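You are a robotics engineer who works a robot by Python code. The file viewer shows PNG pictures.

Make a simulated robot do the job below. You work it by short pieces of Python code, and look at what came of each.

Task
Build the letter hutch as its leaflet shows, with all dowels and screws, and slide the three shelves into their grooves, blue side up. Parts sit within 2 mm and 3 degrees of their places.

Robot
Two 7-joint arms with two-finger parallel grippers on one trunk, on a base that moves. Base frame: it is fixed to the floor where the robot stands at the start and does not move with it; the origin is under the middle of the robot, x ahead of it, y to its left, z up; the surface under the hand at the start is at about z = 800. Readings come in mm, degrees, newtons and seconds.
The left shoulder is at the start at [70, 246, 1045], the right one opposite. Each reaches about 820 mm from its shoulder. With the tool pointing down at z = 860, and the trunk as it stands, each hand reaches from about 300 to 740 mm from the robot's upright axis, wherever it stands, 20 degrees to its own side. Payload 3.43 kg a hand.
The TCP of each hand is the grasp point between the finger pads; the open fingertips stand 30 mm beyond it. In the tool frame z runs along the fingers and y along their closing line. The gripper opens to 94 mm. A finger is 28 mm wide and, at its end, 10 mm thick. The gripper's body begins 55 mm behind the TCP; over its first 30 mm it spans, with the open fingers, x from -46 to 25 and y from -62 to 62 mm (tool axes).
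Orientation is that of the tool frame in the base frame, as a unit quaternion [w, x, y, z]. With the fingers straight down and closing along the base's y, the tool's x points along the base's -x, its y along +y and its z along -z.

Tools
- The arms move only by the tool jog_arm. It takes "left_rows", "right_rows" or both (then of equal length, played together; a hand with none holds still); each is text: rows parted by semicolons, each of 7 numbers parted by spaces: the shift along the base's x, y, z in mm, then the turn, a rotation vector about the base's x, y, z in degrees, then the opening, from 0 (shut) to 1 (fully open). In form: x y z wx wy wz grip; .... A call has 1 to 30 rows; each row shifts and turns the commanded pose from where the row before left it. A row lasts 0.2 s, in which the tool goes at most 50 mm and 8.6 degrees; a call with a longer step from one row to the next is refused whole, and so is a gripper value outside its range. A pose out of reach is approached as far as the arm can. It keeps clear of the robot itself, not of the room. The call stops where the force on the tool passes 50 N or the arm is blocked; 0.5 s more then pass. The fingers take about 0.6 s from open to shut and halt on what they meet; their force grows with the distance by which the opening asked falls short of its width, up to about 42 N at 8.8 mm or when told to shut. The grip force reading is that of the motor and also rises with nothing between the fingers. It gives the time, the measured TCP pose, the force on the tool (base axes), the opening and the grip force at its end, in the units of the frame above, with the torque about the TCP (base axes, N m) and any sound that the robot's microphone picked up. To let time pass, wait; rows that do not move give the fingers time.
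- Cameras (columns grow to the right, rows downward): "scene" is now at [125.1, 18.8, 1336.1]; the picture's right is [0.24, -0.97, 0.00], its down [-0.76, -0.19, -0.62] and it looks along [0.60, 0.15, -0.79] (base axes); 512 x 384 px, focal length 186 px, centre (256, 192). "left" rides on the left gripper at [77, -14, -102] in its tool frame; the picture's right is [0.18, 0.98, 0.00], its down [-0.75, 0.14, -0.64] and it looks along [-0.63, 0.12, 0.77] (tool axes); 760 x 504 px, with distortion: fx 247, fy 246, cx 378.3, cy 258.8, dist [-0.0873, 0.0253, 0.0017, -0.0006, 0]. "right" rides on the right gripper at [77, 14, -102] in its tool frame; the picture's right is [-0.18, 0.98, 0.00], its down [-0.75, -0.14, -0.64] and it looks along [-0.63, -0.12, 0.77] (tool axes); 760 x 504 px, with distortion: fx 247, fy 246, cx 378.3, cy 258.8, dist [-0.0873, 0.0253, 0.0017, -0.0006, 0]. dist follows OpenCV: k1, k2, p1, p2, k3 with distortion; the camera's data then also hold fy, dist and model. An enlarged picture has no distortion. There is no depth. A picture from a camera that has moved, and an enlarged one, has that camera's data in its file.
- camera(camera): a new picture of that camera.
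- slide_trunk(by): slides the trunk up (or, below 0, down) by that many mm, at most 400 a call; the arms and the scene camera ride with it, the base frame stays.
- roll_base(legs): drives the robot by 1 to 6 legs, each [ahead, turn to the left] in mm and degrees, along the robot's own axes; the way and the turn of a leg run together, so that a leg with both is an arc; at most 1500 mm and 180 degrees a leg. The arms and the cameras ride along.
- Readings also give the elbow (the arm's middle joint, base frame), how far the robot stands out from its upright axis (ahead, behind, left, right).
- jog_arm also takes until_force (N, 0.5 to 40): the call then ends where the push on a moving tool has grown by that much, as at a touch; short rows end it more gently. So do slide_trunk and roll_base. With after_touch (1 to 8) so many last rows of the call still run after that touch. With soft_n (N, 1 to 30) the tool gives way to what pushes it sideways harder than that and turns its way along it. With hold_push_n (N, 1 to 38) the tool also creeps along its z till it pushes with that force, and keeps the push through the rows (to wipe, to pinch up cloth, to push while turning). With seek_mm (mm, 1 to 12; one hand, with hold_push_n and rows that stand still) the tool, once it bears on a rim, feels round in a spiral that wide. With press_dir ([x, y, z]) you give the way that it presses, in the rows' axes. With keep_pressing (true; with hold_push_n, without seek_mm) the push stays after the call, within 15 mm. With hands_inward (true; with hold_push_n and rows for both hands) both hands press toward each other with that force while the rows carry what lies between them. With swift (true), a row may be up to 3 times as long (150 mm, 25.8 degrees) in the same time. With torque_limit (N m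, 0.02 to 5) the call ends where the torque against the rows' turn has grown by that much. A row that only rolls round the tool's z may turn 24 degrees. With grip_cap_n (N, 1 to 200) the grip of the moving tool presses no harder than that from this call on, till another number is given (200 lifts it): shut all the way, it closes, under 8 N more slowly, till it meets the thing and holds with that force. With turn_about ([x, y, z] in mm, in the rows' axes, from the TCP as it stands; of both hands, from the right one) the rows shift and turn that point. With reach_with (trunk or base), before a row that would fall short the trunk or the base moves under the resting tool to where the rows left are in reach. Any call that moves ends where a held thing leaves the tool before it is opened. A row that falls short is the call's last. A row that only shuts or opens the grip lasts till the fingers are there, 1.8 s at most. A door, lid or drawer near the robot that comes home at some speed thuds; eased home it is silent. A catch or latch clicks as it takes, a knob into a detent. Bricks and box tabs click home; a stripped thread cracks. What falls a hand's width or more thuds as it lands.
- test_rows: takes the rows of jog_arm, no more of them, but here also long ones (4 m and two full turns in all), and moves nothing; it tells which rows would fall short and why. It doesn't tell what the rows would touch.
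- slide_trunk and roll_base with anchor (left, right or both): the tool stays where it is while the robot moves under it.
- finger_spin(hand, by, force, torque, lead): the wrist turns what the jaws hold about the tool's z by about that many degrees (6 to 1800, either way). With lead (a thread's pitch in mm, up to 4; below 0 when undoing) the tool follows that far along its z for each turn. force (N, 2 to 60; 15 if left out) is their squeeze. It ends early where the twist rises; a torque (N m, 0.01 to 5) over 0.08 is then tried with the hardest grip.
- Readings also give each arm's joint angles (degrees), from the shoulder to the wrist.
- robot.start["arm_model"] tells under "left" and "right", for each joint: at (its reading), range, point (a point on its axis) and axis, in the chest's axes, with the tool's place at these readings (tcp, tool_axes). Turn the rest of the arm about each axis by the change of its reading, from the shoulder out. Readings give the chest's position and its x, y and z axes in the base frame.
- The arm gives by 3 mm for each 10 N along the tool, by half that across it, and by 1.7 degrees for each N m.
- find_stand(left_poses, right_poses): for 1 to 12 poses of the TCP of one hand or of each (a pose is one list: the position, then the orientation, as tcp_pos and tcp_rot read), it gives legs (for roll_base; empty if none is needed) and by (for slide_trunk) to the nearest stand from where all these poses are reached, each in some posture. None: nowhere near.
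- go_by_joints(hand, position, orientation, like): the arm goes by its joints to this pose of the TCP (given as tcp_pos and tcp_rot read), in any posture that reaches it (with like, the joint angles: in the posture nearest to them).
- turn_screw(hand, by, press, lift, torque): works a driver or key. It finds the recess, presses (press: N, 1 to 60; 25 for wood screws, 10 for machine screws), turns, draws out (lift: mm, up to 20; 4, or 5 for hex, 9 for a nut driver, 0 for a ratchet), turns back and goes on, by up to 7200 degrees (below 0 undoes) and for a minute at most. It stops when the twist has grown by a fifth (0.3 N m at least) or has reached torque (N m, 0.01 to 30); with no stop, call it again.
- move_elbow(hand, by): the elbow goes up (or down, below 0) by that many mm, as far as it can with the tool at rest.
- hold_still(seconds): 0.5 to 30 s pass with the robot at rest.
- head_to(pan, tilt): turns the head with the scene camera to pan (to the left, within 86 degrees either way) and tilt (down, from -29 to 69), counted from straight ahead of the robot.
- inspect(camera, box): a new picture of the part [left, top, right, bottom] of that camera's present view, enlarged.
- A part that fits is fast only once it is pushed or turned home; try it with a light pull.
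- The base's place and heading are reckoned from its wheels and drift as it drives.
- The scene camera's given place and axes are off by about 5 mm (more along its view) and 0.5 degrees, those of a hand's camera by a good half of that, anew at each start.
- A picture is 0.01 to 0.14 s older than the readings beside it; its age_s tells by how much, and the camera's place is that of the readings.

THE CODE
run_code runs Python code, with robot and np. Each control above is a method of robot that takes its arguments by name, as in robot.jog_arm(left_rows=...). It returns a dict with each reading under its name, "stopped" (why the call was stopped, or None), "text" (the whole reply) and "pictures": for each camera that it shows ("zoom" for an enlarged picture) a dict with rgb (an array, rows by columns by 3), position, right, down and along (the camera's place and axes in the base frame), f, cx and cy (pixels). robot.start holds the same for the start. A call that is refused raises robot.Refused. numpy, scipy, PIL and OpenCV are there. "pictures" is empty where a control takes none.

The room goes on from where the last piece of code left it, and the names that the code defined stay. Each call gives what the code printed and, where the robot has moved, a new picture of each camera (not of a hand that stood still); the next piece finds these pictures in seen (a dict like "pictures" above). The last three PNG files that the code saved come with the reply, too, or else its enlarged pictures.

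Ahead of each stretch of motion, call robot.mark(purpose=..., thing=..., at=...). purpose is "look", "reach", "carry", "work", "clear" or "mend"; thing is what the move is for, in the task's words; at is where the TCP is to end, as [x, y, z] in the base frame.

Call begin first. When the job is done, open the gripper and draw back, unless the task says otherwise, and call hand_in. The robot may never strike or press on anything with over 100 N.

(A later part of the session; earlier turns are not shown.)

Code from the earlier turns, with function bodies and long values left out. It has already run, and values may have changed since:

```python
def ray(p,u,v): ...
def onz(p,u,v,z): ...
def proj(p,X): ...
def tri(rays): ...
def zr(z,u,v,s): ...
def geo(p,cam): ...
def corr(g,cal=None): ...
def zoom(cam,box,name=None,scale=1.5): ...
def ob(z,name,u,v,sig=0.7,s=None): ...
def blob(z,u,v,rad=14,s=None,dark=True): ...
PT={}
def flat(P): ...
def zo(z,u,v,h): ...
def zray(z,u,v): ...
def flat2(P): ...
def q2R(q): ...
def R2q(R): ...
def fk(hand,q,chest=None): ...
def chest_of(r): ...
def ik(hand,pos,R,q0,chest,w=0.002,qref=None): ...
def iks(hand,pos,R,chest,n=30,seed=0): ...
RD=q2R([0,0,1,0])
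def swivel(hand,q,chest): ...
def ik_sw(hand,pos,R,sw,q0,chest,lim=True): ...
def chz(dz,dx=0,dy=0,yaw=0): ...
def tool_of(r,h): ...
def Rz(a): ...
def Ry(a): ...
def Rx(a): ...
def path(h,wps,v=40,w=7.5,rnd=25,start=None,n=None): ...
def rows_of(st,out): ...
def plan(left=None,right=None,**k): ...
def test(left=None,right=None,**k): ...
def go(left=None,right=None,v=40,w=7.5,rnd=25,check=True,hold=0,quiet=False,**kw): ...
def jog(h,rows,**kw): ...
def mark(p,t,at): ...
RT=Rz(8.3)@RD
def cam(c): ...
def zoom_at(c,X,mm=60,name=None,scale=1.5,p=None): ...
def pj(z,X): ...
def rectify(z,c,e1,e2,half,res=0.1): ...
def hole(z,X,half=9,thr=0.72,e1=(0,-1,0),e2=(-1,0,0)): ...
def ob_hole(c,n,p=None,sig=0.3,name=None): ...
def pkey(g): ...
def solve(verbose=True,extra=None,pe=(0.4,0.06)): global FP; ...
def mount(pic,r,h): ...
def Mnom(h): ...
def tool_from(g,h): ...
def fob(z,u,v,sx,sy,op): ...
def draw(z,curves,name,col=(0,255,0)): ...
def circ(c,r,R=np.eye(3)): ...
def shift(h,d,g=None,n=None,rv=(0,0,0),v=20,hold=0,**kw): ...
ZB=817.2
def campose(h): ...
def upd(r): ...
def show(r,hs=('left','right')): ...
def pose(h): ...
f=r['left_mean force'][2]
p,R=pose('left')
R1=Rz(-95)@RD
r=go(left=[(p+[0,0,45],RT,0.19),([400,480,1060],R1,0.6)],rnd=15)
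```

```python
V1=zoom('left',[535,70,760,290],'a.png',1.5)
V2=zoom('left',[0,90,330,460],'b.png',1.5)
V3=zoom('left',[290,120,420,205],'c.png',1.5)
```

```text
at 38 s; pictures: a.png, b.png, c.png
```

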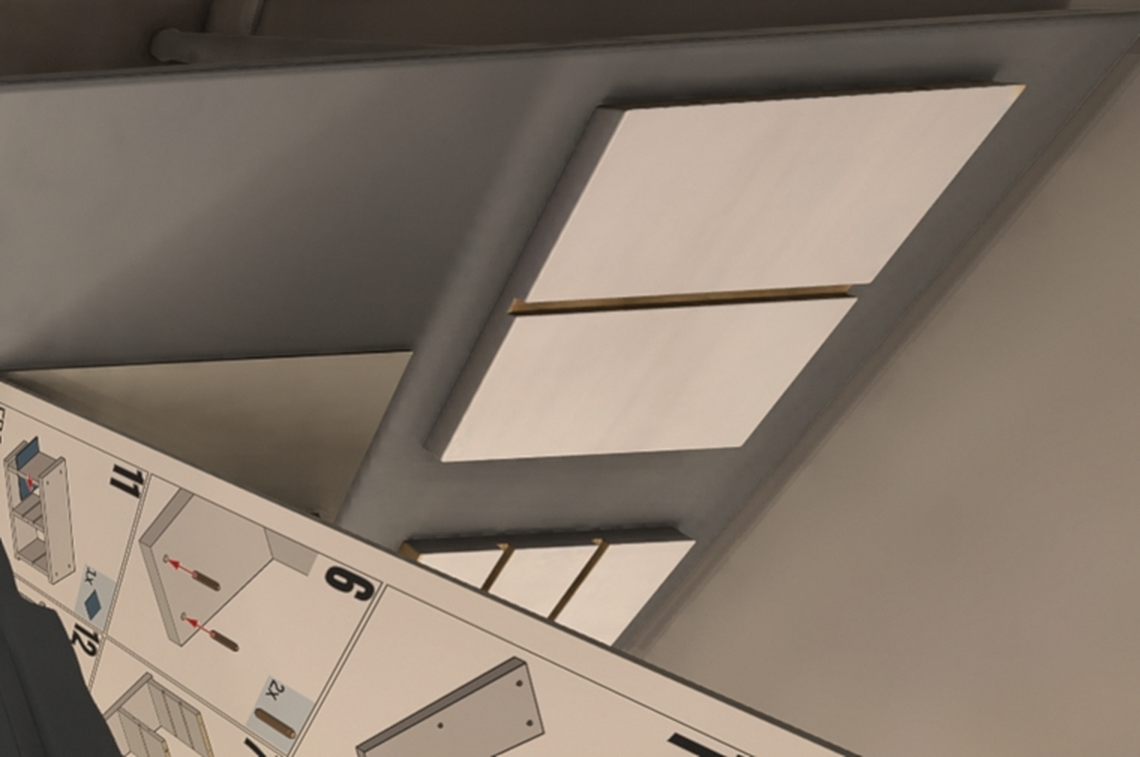

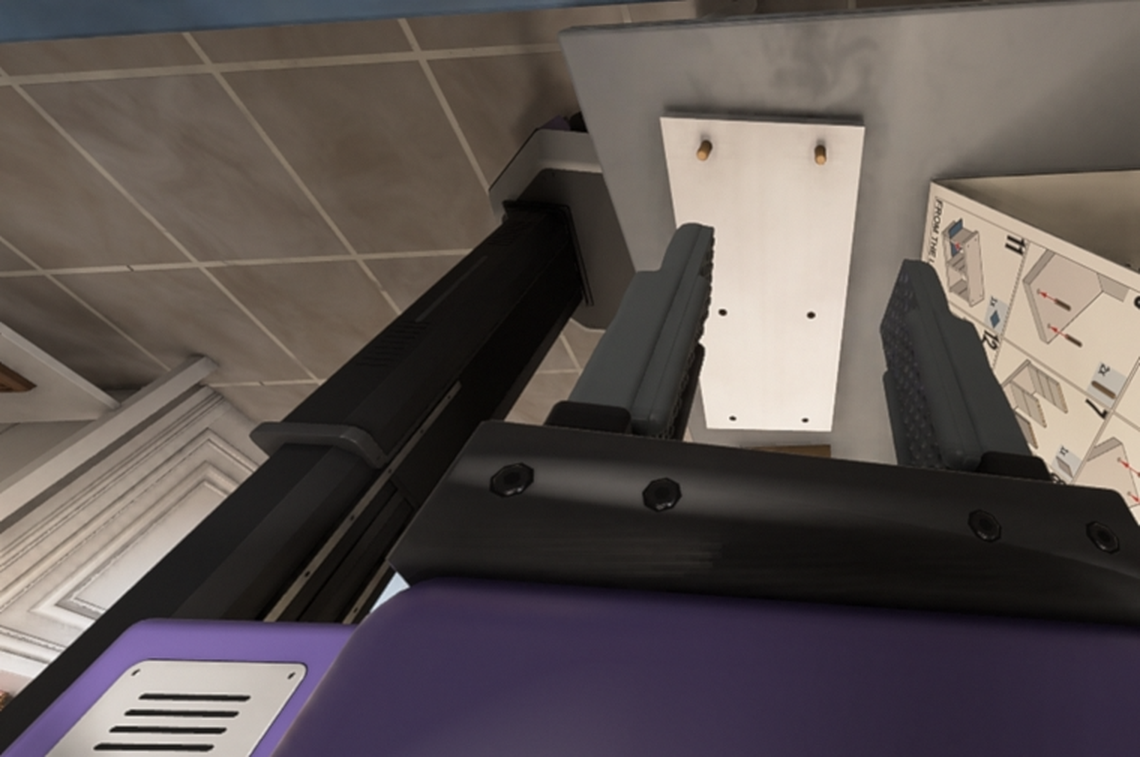

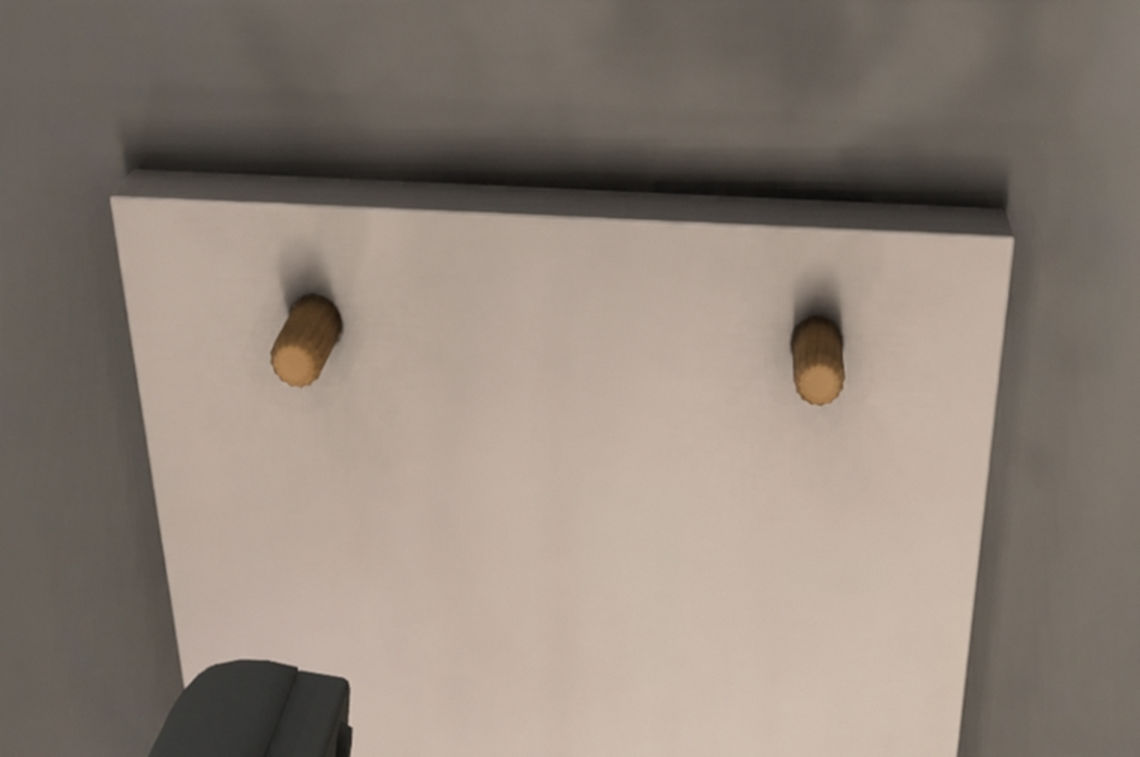

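```python
TH=8.3
def T(p): return Rz(-TH)@np.array(p,float)
def Tb(p): return Rz(TH)@np.array(p,float)
ZT=802.3
print('A',[T(zo(V1,*uv,ZB)).round(0) for uv in[(626,111),(1025,85),(742,446),(442,461),(527,302),(521,314)]])
print('B',[T(zo(V1,*uv,ZB)).round(0) for uv in[(420,554),(695,541),(505,548),(517,548),(600,544),(620,640)]])
print('table left',[T(zo(V1,*uv,ZT)).round(0) for uv in[(0,84),(560,52),(1135,14)]],[T(zo(V2,*uv,ZT)).round(0) for uv in[(560,36),(620,230)]])
print('table back',[T(zo(V1,*uv,ZT)).round(0) for uv in[(1100,65),(900,320),(640,635)]])
print('prop',[T(zo(V1,*uv,ZT+2)).round(0) for uv in[(412,351),(338,525),(10,372)]])
for n in('lfBL','lfBR','lfTR'): print(n,T(PT[n]))
V4=zoom('scene',[150,200,200,250],'c.png',2)
L=cam('left'); 
print('wall corner',T(zo(L,524,76,0)),T(zo(L,536,5,0)),'blue',T(zo(L,370,78,740)),T(zo(L,10,102,740)))
V5=zoom('left',[200,0,560,130],'a.png',1.5)
V6=zoom('scene',[10,170,160,310],'b.png',2)
```

```text
A [array([777., 450., 817.]), array([916., 450., 817.]), array([917., 311., 817.]), array([779., 311., 817.]), array([779., 383., 817.]), array([779., 379., 817.])]
B [array([794., 257., 817.]), array([932., 258., 817.]), array([836., 259., 817.]), array([842., 258., 817.]), array([884., 259., 817.]), array([936., 191., 817.])]
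table left [array([552., 468., 802.]), array([755., 467., 802.]), array([954., 468., 802.])] [array([312., 466., 802.]), array([308., 332., 802.])]
table back [array([957., 453., 802.]), array([963., 362., 802.]), array([966., 181., 802.])]
prop [array([750., 360., 804.]), array([754., 269., 804.]), array([570., 360., 804.])]
lfBL [557.83 358.9  807.65]
lfBR [557.63 -60.5  807.45]
lfTR [ 707.19  -61.06 1066.53]
wall corner [1050.27  434.26    0.  ] [1027.46  634.75    0.  ] blue [461.05 480.02 740.  ] [-69.31 479.59 740.  ]
at 38 s; pictures: c.png, a.png, b.png
```

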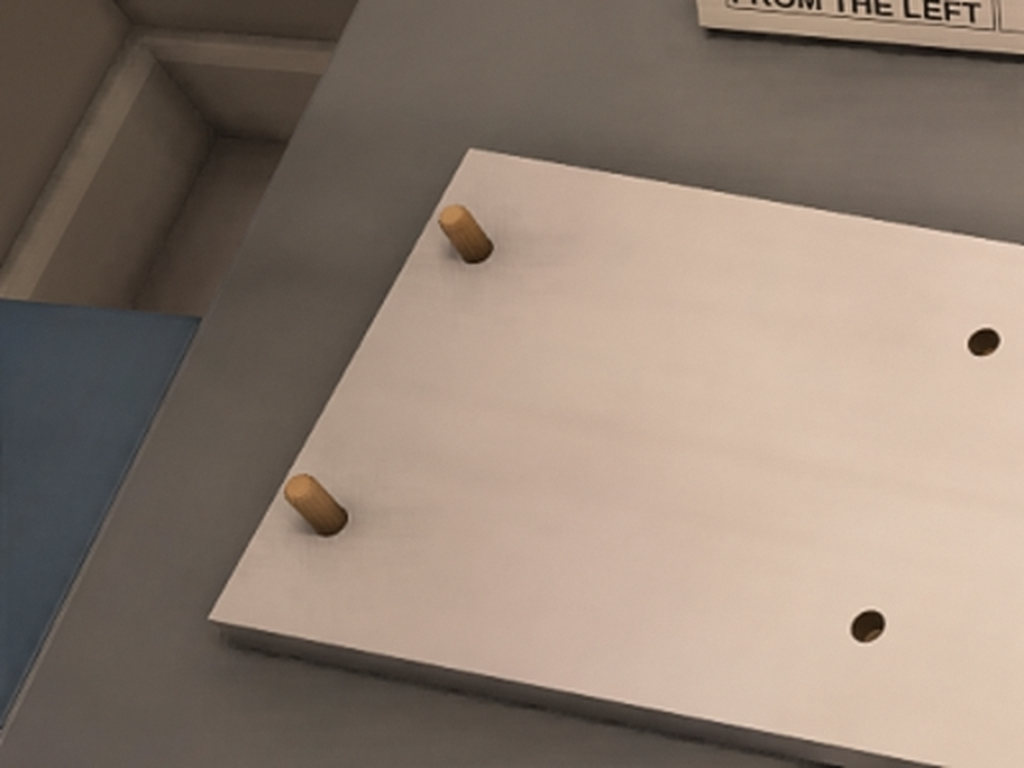

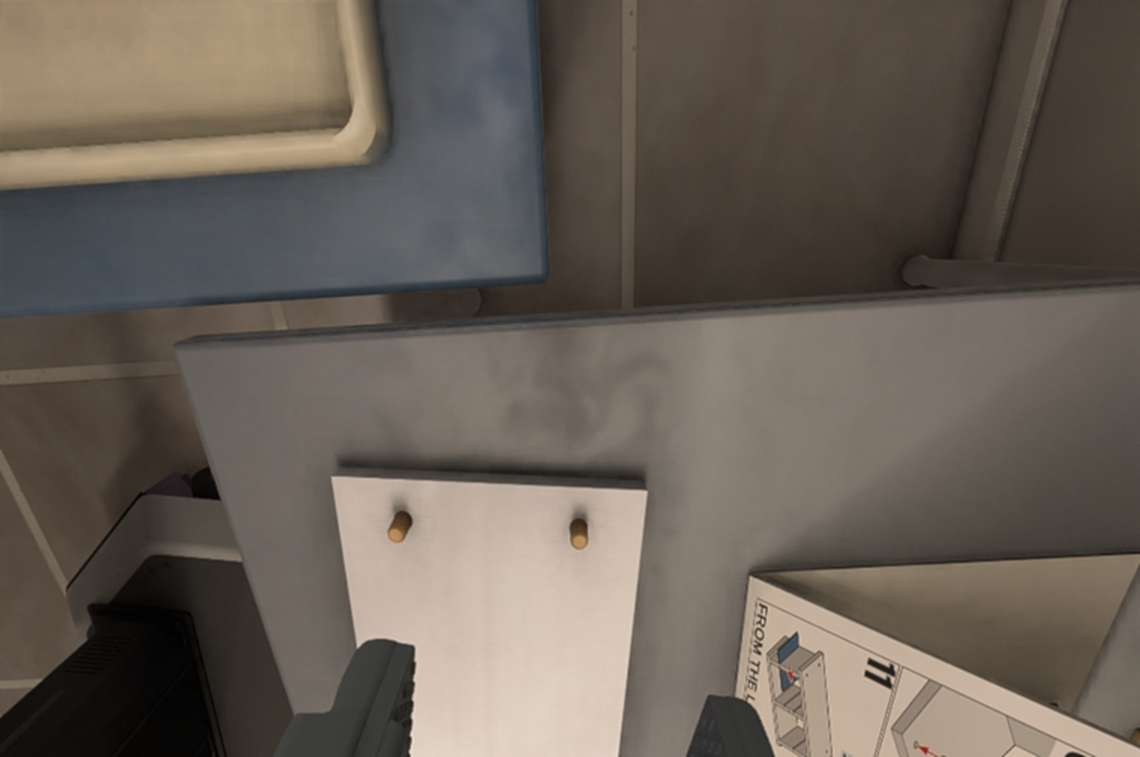

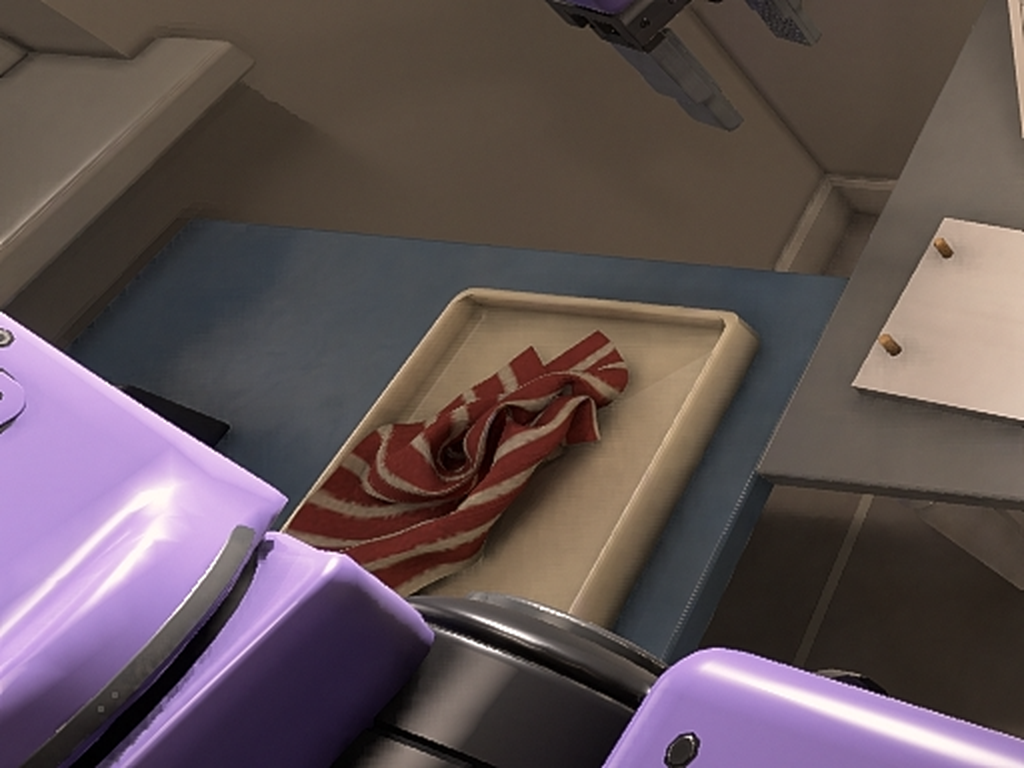

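```python
print('dowel tops',tri([zray(V3,294,366),zray(V4,300,486)]),tri([zray(V3,820,384),zray(V4,452,215)]))
print('dowel bases',zo(V3,316,323,ZB),zo(V3,818,345,ZB),zo(V4,333,520,ZB),zo(V4,478,248,ZB))
V7=zoom('left',[610,75,760,125],'a.png',1.5)
V8=zoom('left',[0,130,300,430],'b.png',1.5)
V9=zoom('scene',[130,230,430,350],'c.png',2)
```

```text
dowel tops (array([333.79, 450.32, 836.09]), [0.5917908730655137, 0.5917908730656192]) (array([413.82, 454.66, 834.66]), [0.3476258282169523, 0.34762582821703036])
dowel bases [333.55 451.12 817.2 ] [413.55 455.1  817.2 ] [334.21 449.35 817.2 ] [414.45 454.12 817.2 ]
at 38 s; pictures: a.png, b.png, c.png
```

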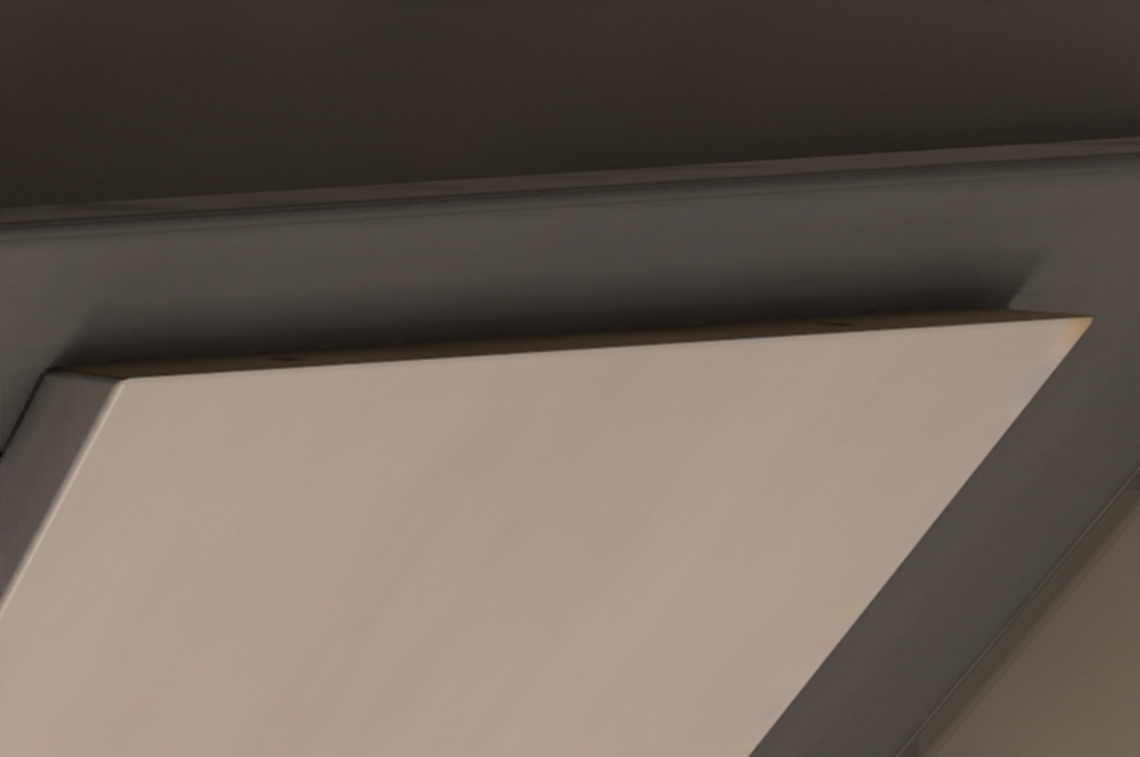

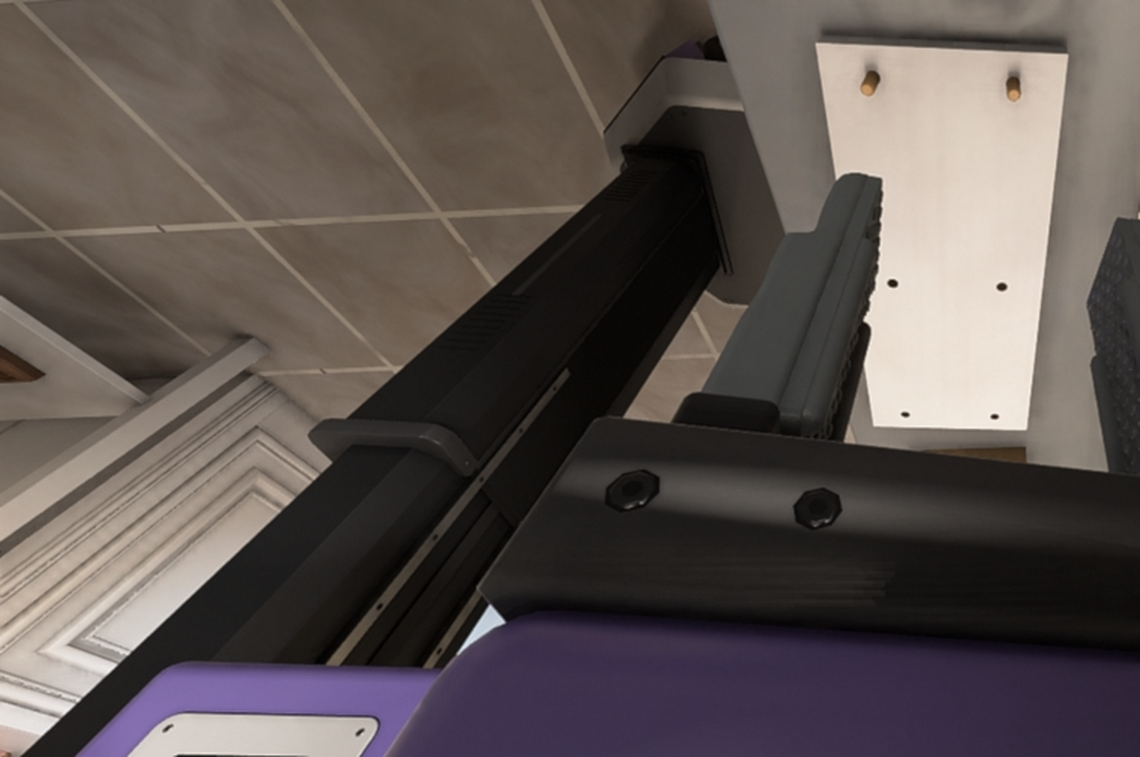

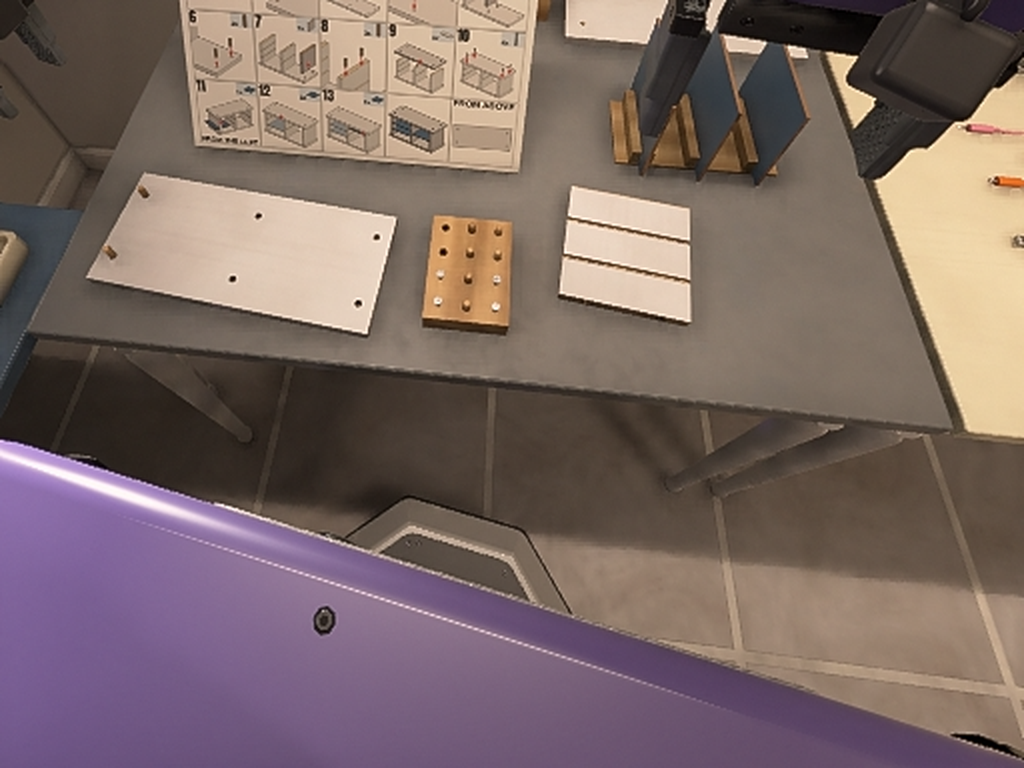

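```python
for z in(150,200,250,300): print(z,zo(V8,703,155,z),zo(V8,733,275,z),'base front',zo(V9,407,497,z),zo(V9,524,531,z),'side',zo(V8,664,58,z),zo(V8,604,133,z))
print('legs',T(zo(V9,246,436,0)),T(zo(V9,672,484,0)),T(zo(V9,125,352,780)))
def ony(z,u,v,y):
    o,d=zray(z,u,v); return o+d*(y-o[1])/d[1]
for y in (60,100): print('col',ony(V8,568,372,y),ony(V8,330,665,y),'handle',ony(V8,468,470,y+30))
for y in (150,180): print('chest',ony(V8,438,668,y),ony(V8,185,662,y),ony(V8,380,720,y))
print('front',[T(zo(V9,*uv,ZT)).round(0) for uv in[(28,332),(500,381),(948,428),(826,62)]])
def heightof(z,base,top):
    b=zo(z,*base,ZB); o,d=zray(z,*top); return tri([(o,d),(b,np.array([0,0,1.]))])
print(heightof(V4,(333,520),(300,486)),heightof(V4,(478,248),(452,215)),heightof(V3,(316,323),(294,366)),heightof(V3,(818,345),(820,384)))
for z in (700,720,740,760): print(z,T(zo(V5,548,276,z)),T(zo(V6,845,278,z)),T(zo(V6,715,562,z)))
```

```text
150 [-100.68   70.14  150.  ] [-101.05 -198.52  150.  ] base front [254.63 106.25 150.  ] [ 255.39 -107.29  150.  ] side [-124.48  235.38  150.  ] [-265.9    96.21  150.  ]
200 [-76.15  94.51 200.  ] [ -76.5  -160.84  200.  ] base front [249.63 102.96 200.  ] [ 250.36 -102.58  200.  ] side [-98.77 251.56 200.  ] [-233.2   119.29  200.  ]
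250 [-51.63 118.89 250.  ] [ -51.96 -123.16  250.  ] base front [244.63  99.68 250.  ] [245.33 -97.87 250.  ] side [-73.07 267.75 250.  ] [-200.49  142.37  250.  ]
300 [-27.11 143.26 300.  ] [-27.42 -85.47 300.  ] base front [239.62  96.39 300.  ] [240.3  -93.15 300.  ] side [-47.37 283.94 300.  ] [-167.78  165.46  300.  ]
legs [359.4  430.83   0.  ] [ 361.15 -457.12    0.  ] [302.67 359.83 780.  ]
col [-44.78  60.   695.53] [-47.01  60.   996.52] handle [-36.05  90.   848.09]
col [ -9.8  100.   732.47] [ -11.85  100.   1009.48] handle [  0.41 130.   874.45]
chest [  92.91  150.   1025.68] [ -46.89  150.   1026.22] [  80.81  150.   1052.78]
chest [ 114.85  180.   1035.4 ] [ -14.77  180.   1035.91] [ 103.63  180.   1060.53]
front [array([307., 461., 802.]), array([308., -47., 802.]), array([ 308., -483.,  802.]), array([ 793., -498.,  802.])]
(array([334.11, 449.4 , 836.99]), [0.10952841227889641, 0.1095284122790601]) (array([414.24, 454.25, 834.95]), [0.24304626991387507, 0.24304626991375566]) (array([333.55, 451.12, 837.63]), [0.0008503446375805387, 0.0008503446375502946]) (array([413.5 , 455.09, 835.49]), [0.0494341275830699, 0.04943412758283936])
700 [465.09 477.45 700.  ] [504.55 538.22 700.  ] [269.16 530.35 700.  ]
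720 [465.37 478.4  720.  ] [494.81 524.52 720.  ] [265.42 516.85 720.  ]
740 [465.64 479.35 740.  ] [485.07 510.82 740.  ] [261.68 503.35 740.  ]
760 [465.91 480.31 760.  ] [475.33 497.11 760.  ] [257.94 489.84 760.  ]
at 38 s; pictures: none, as the robot has not moved
```

```python
mark('mend','dowel',[334,450,866])
pr,Rr=pose('right')
r=go(left=[([340,452,915],R1,0),([334,450.2,874],R1,0)],right=[([330,-330,1290],RD,None)],hold=1)
print(campose('left')[0])
W=zoom('left',[315,170,442,254],'a.png',1.5)
zoom('scene',[145,205,190,245],'b.png',2);
```

```text
NOT MOVED: right hand would fall short: row 5, 6, 7, 8 (row 5: joint 1, 7 at its end (1 is at the shoulder); short by 23.0 mm and 1.0 degrees; another posture of the arm reaches the last pose; with reach_with the robot looks for a place from which the rows are in reach)
Traceback (most recent call last):
  File "code38", line 4, in <module>
    r=go(left=[([340,452,915],R1,0),([334,450.2,874],R1,0)],right=[([330,-330,1290],RD,None)],hold=1)
  File "code15", line 57, in go
    if 'every row' not in t: print('NOT MOVED:',t); raise RuntimeError('reach')
                                                    ^^^^^^^^^^^^^^^^^^^^^^^^^^^
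RuntimeError: reach
at 38 s; pictures: scene
```

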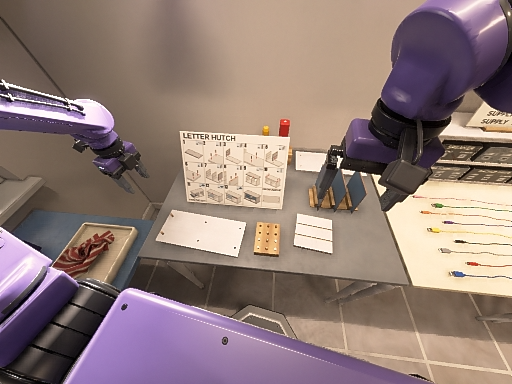

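```python
mark('mend','dowel',[334,450,866])
r=go(left=[([340,452,915],R1,0),([334,450.2,874],R1,0)],right=[([380,-260,1248],Rz(-30)@RD,None)],hold=1)
print(campose('left')[0])
W=zoom('left',[315,170,442,254],'a.png',1.5)
zoom('scene',[145,205,190,245],'b.png',2);
```

```text
t 40.3 stopped: None
  left [333.5 450.3 872.6] z [-0.0, -0.003, -1.0] y [0.996, -0.086, 0.0] F [0.3, -0.3, -0.4]  T [-0.02, 0.01, 0.01] open 0.0 gf 32.5 q [145, 30, -28, 121, -17, -18, -110] elb [229, 403, 1381]
  right [ 377.8 -259.9 1246.5] z [0.002, -0.001, -1.0] y [0.5, 0.866, 0.001] F [0.0, 0.1, 0.0]  T [-0.02, -0.03, -0.01] open 94.3 gf 0.0 q [155, 61, 60, 114, 79, 132, -149] elb [152, -486, 1336]
[332.55 451.46 873.07]
at 40 s; pictures: scene, right, left, a.png, b.png
```

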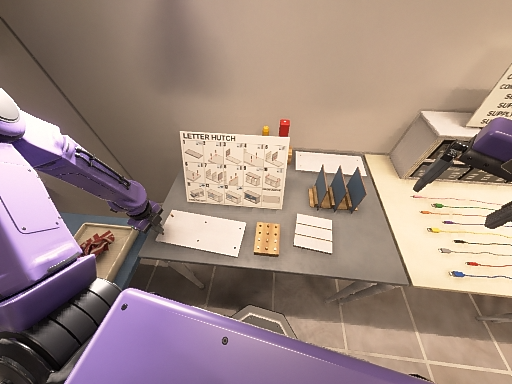

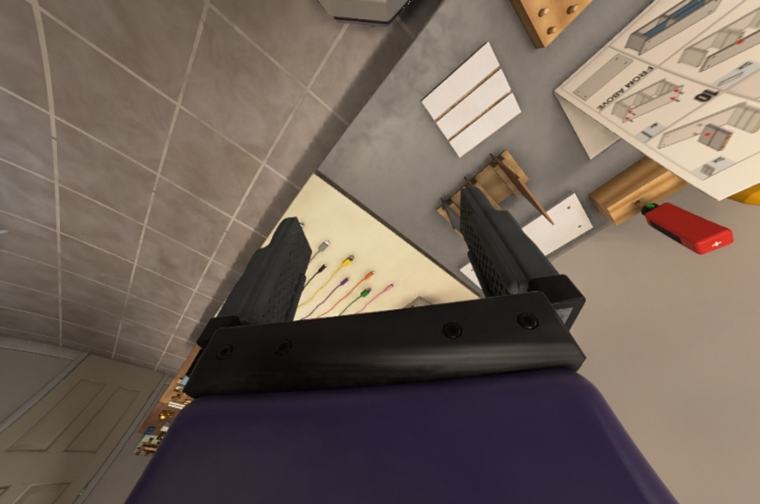

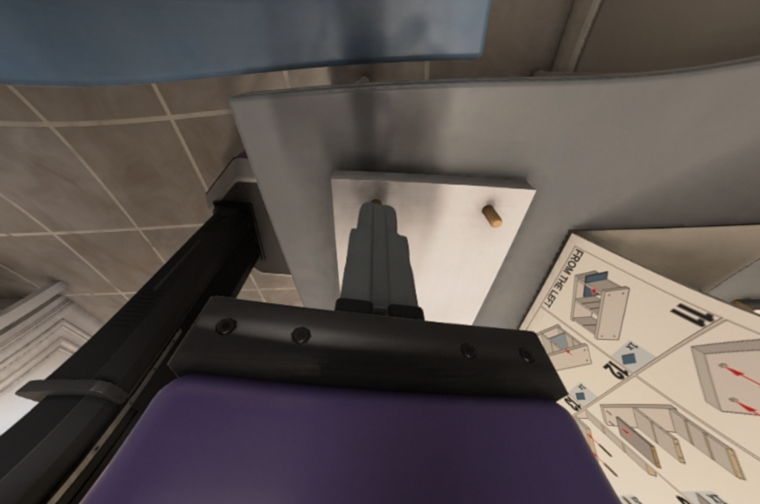

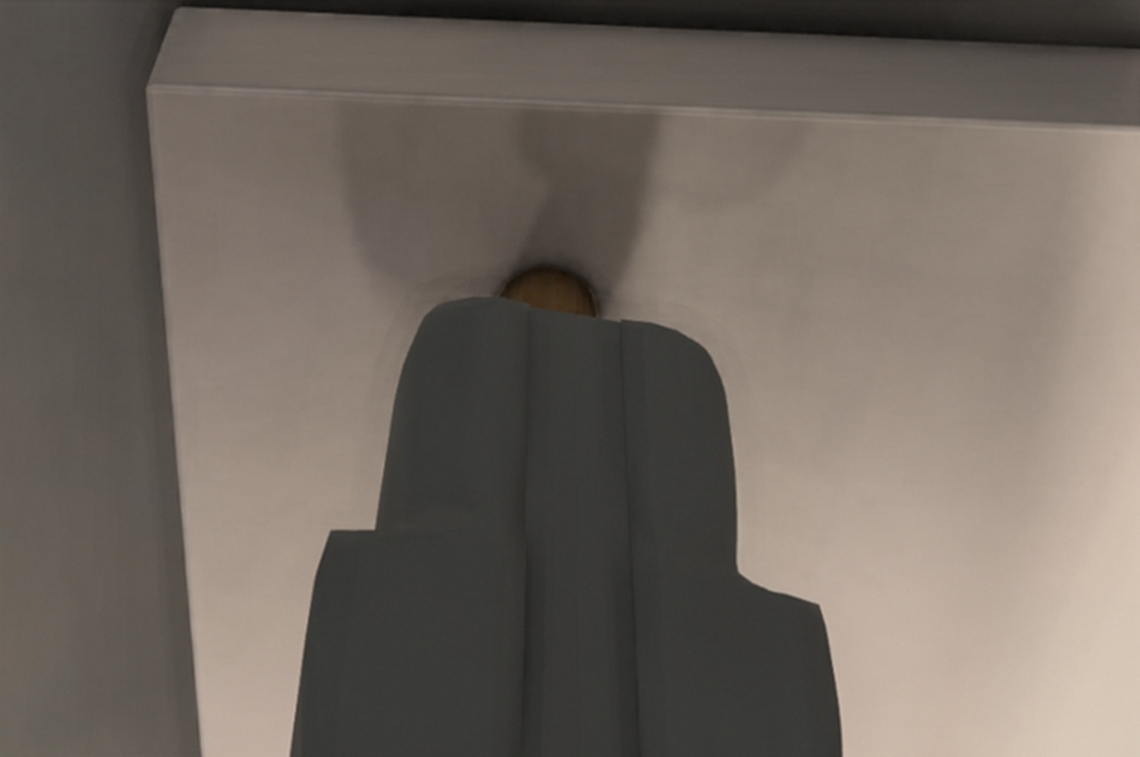

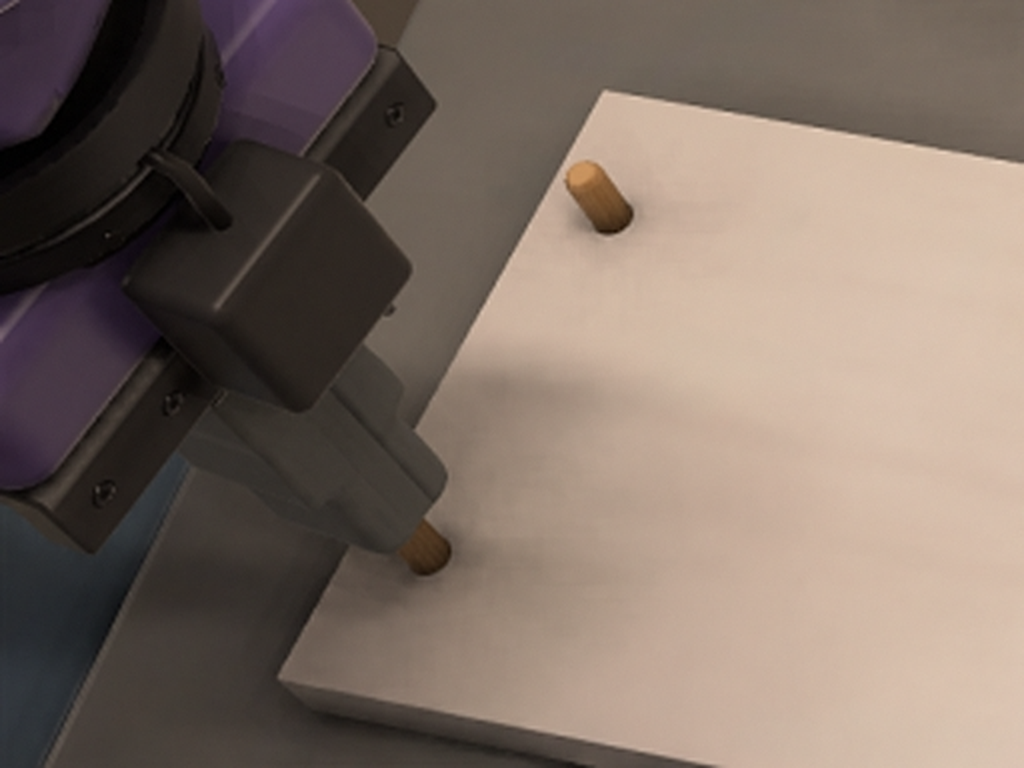

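```python
hp=zo(W,549,311,ZB); p,R=tool_from(W,'left'); print(hp-p)
X1=zoom('right',[560,130,760,280],'b.png',1.5)
X2=zoom('scene',[290,140,380,215],'c.png',2)
r=shift('left',[hp[0]-p[0],hp[1]-p[1],-3],n=1)
r=jog('left',';'.join(['0 0 0 0 0 0 0']*12),hold_push_n=32)
print(campose('left')[0])
```

```text
[  0.56   0.12 -55.87]
t 40.8 stopped: None
  left [333.5 450.1 871. ] z [-0.0, -0.003, -1.0] y [0.996, -0.086, 0.0] F [0.6, 0.1, 0.4]  T [-0.01, 0.02, 0.0] open 0.0 gf 32.1 q [145, 30, -28, 121, -17, -17, -110] elb [233, 407, 1378]
t 42.5 stopped: stopped in row 7 (left hand): the force on the tool passed its limit at 86 N (the readings are from after the stop); the commanded pose is now the measured one
  left [335.  452.2 862.4] z [-0.003, 0.0, -1.0] y [0.996, -0.089, -0.003] F [-1.8, 0.5, 2.2] [-0.59, 2.26, 16.37] T [-0.01, 0.05, -0.03] open 4.6 gf 19.3 q [143, 31, -27, 120, -17, -16, -110] elb [236, 407, 1371]
   {'stops so far': '1, the hardest at 86 N'}
[336.05 452.35 861.46]
at 42 s; hardest force stop 86 N; pictures: scene, left, b.png, c.png
```

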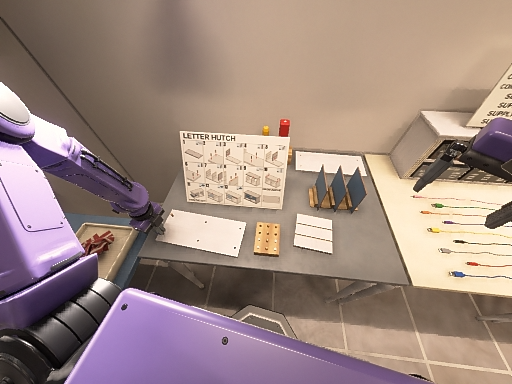

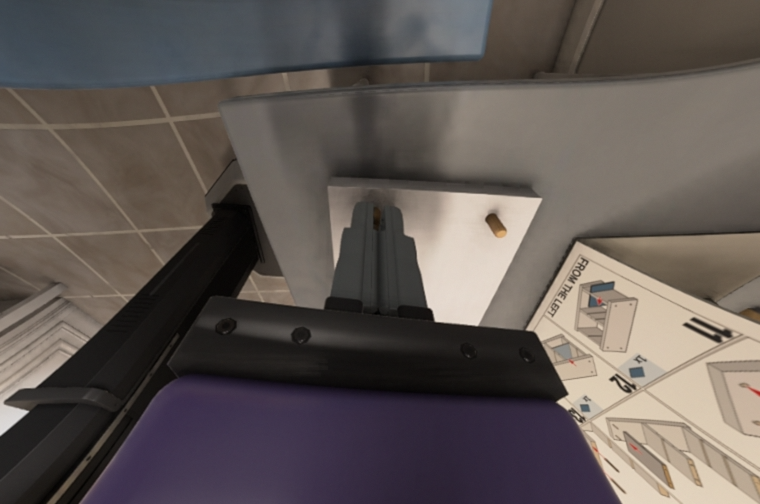

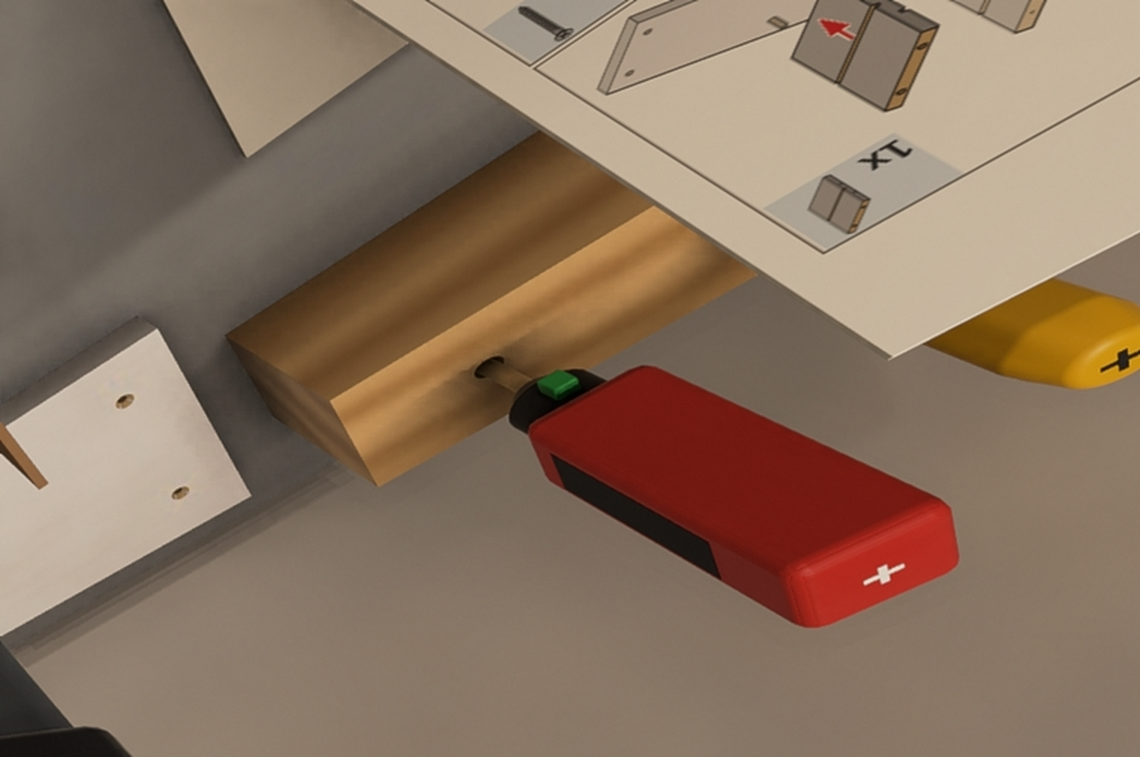

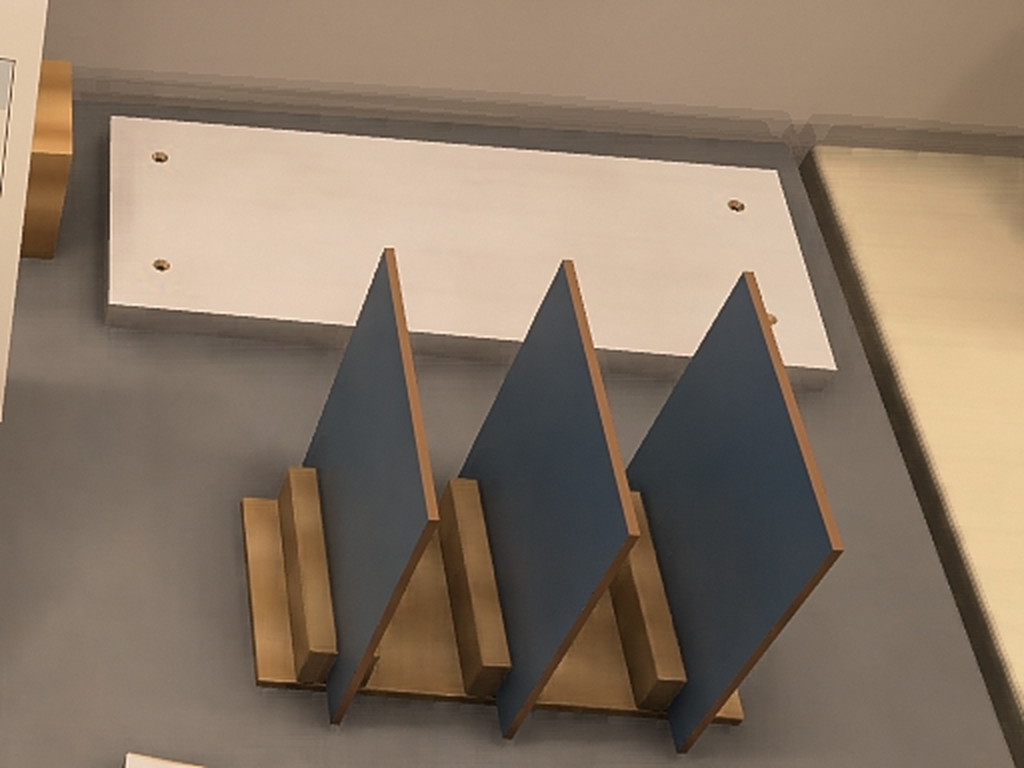

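```python
mark('clear','dowel',[336,452,900])
jog('left','0 0 0 0 0 0 0.25')
r=shift('left',[0,0,40],v=20)
V3=zoom('left',[330,150,540,260],'a.png',1.5)
V4=zoom('scene',[145,205,190,245],'b.png',2)
```

```text
t 43.2 stopped: None
  left [335.  452.2 862.2] z [-0.004, 0.002, -1.0] y [0.996, -0.089, -0.004] F [0.5, 0.3, -0.4] [-0.09, -0.21, 0.24] T [0.01, 0.01, 0.01] open 23.5 gf 0.0 q [143, 31, -27, 120, -17, -16, -110] elb [237, 405, 1372]
   {'stops so far': '1, the hardest at 86 N'}
t 44.2 stopped: None
  left [336.6 452.6 903.1] z [-0.003, 0.003, -1.0] y [0.996, -0.089, -0.003] F [-0.5, 0.4, -0.6]  T [-0.01, -0.01, 0.02] open 23.5 gf 0.0 q [151, 28, -30, 123, -16, -22, -109] elb [213, 397, 1402]
   {'stops so far': '1, the hardest at 86 N'}
at 44 s; pictures: scene, left, a.png, b.png
```

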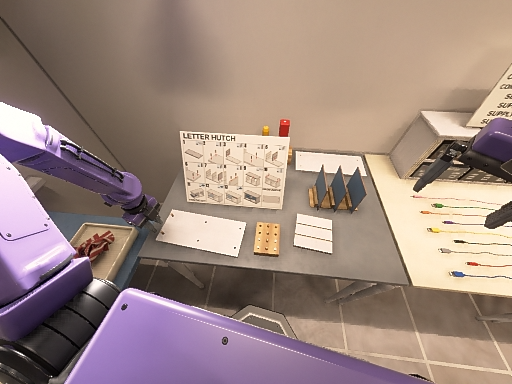

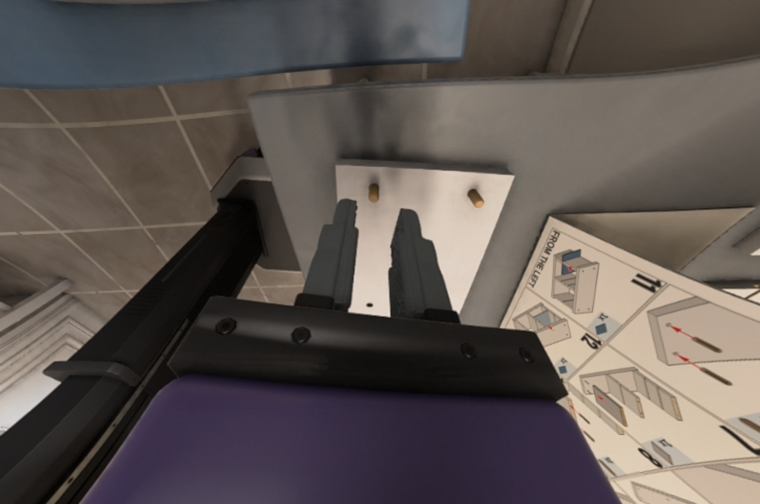

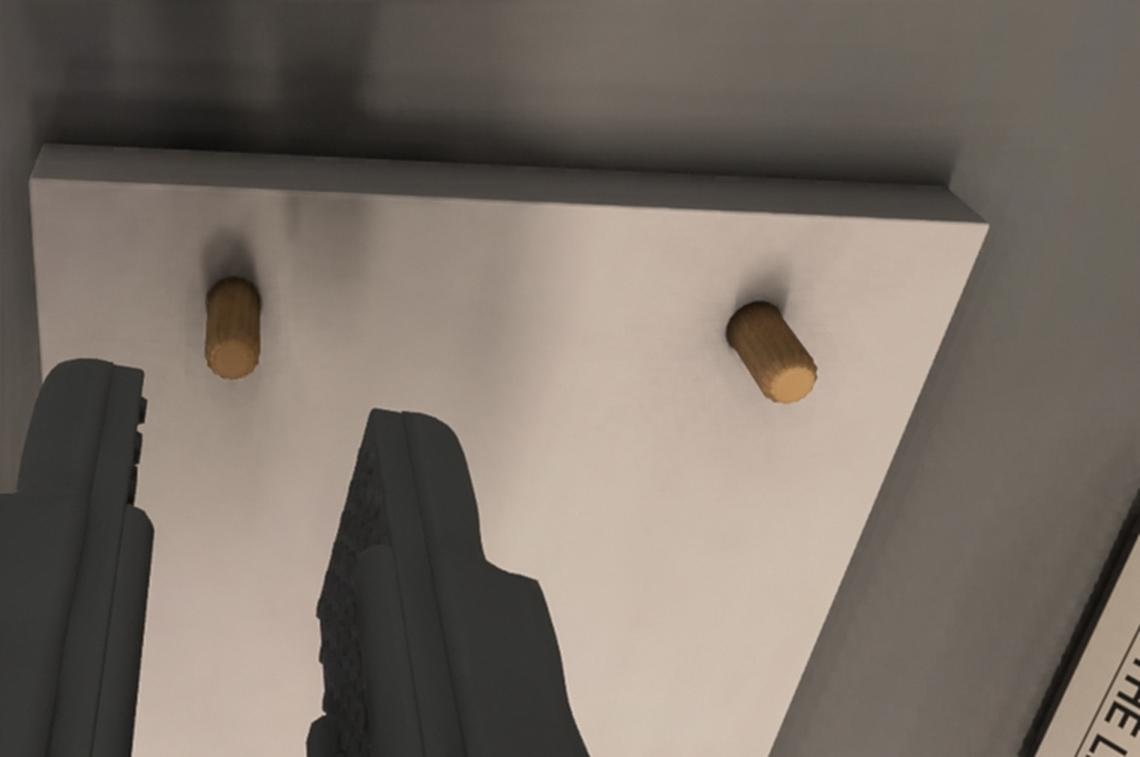

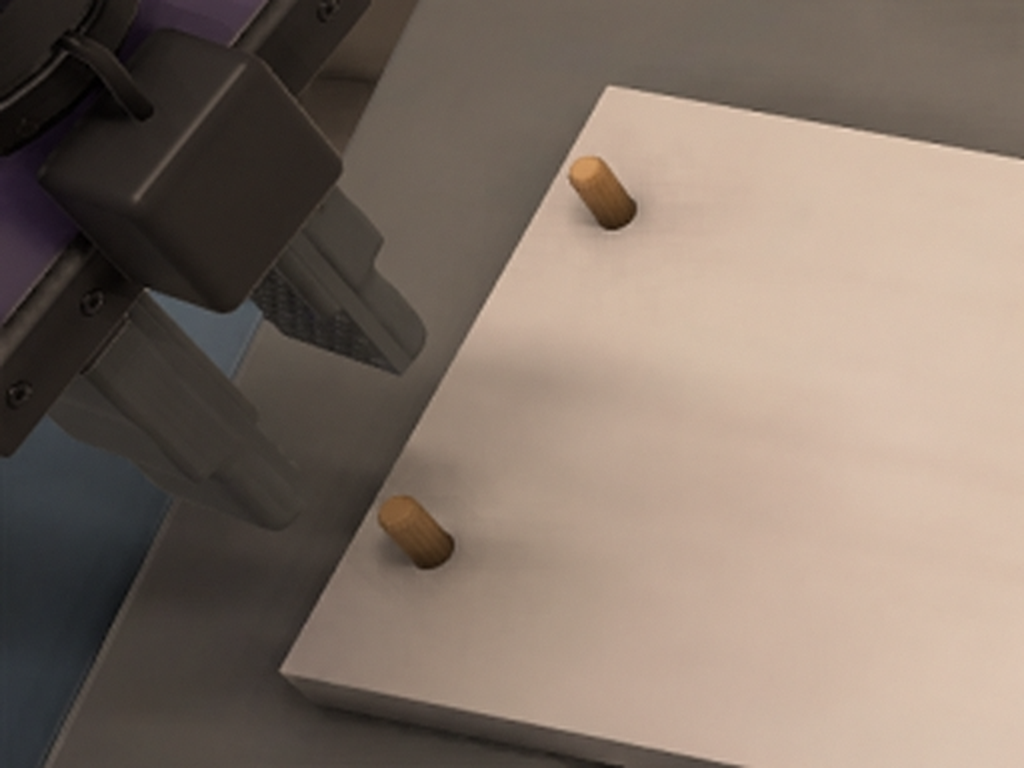

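```python
print(heightof(V4,(433,547),(396,509)),heightof(V4,(616,210),(585,168)),heightof(V3,(233,303),(233,358)),heightof(V3,(755,327),(794,384)))
def box(p,R,lo,hi):
    c=[];import itertools
    for ax in range(3):
        o=[i for i in range(3) if i!=ax]
        for a,b in itertools.product((0,1),(0,1)):
            P=np.zeros((2,3)); P[:,ax]=lo[ax],hi[ax]; P[:,o[0]]=(lo,hi)[a][o[0]]; P[:,o[1]]=(lo,hi)[b][o[1]]
            c.append(p+P@R.T)
    return c
Z=zoom('scene',[85,155,205,245],None,2)
p,R=campose('left')
draw(Z,box(p,R,(-46,-62,-85),(25,62,-55))+[[p+R@[77,-14,-102]],[p+R@[0,0,-190]],circ(p+R@[0,0,-135],45,R)],'a.png')
```

```text
(array([335.81, 450.31, 834.96]), [0.1133648247220177, 0.11336482472205239]) (array([415.73, 454.36, 834.91]), [0.08865970852900122, 0.08865970852899693]) (array([334.69, 450.72, 835.48]), [0.12051301560711654, 0.12051301560720816]) (array([414.45, 454.41, 835.77]), [0.00235213558315372, 0.0023521355832046204])
at 44 s; pictures: a.png
```

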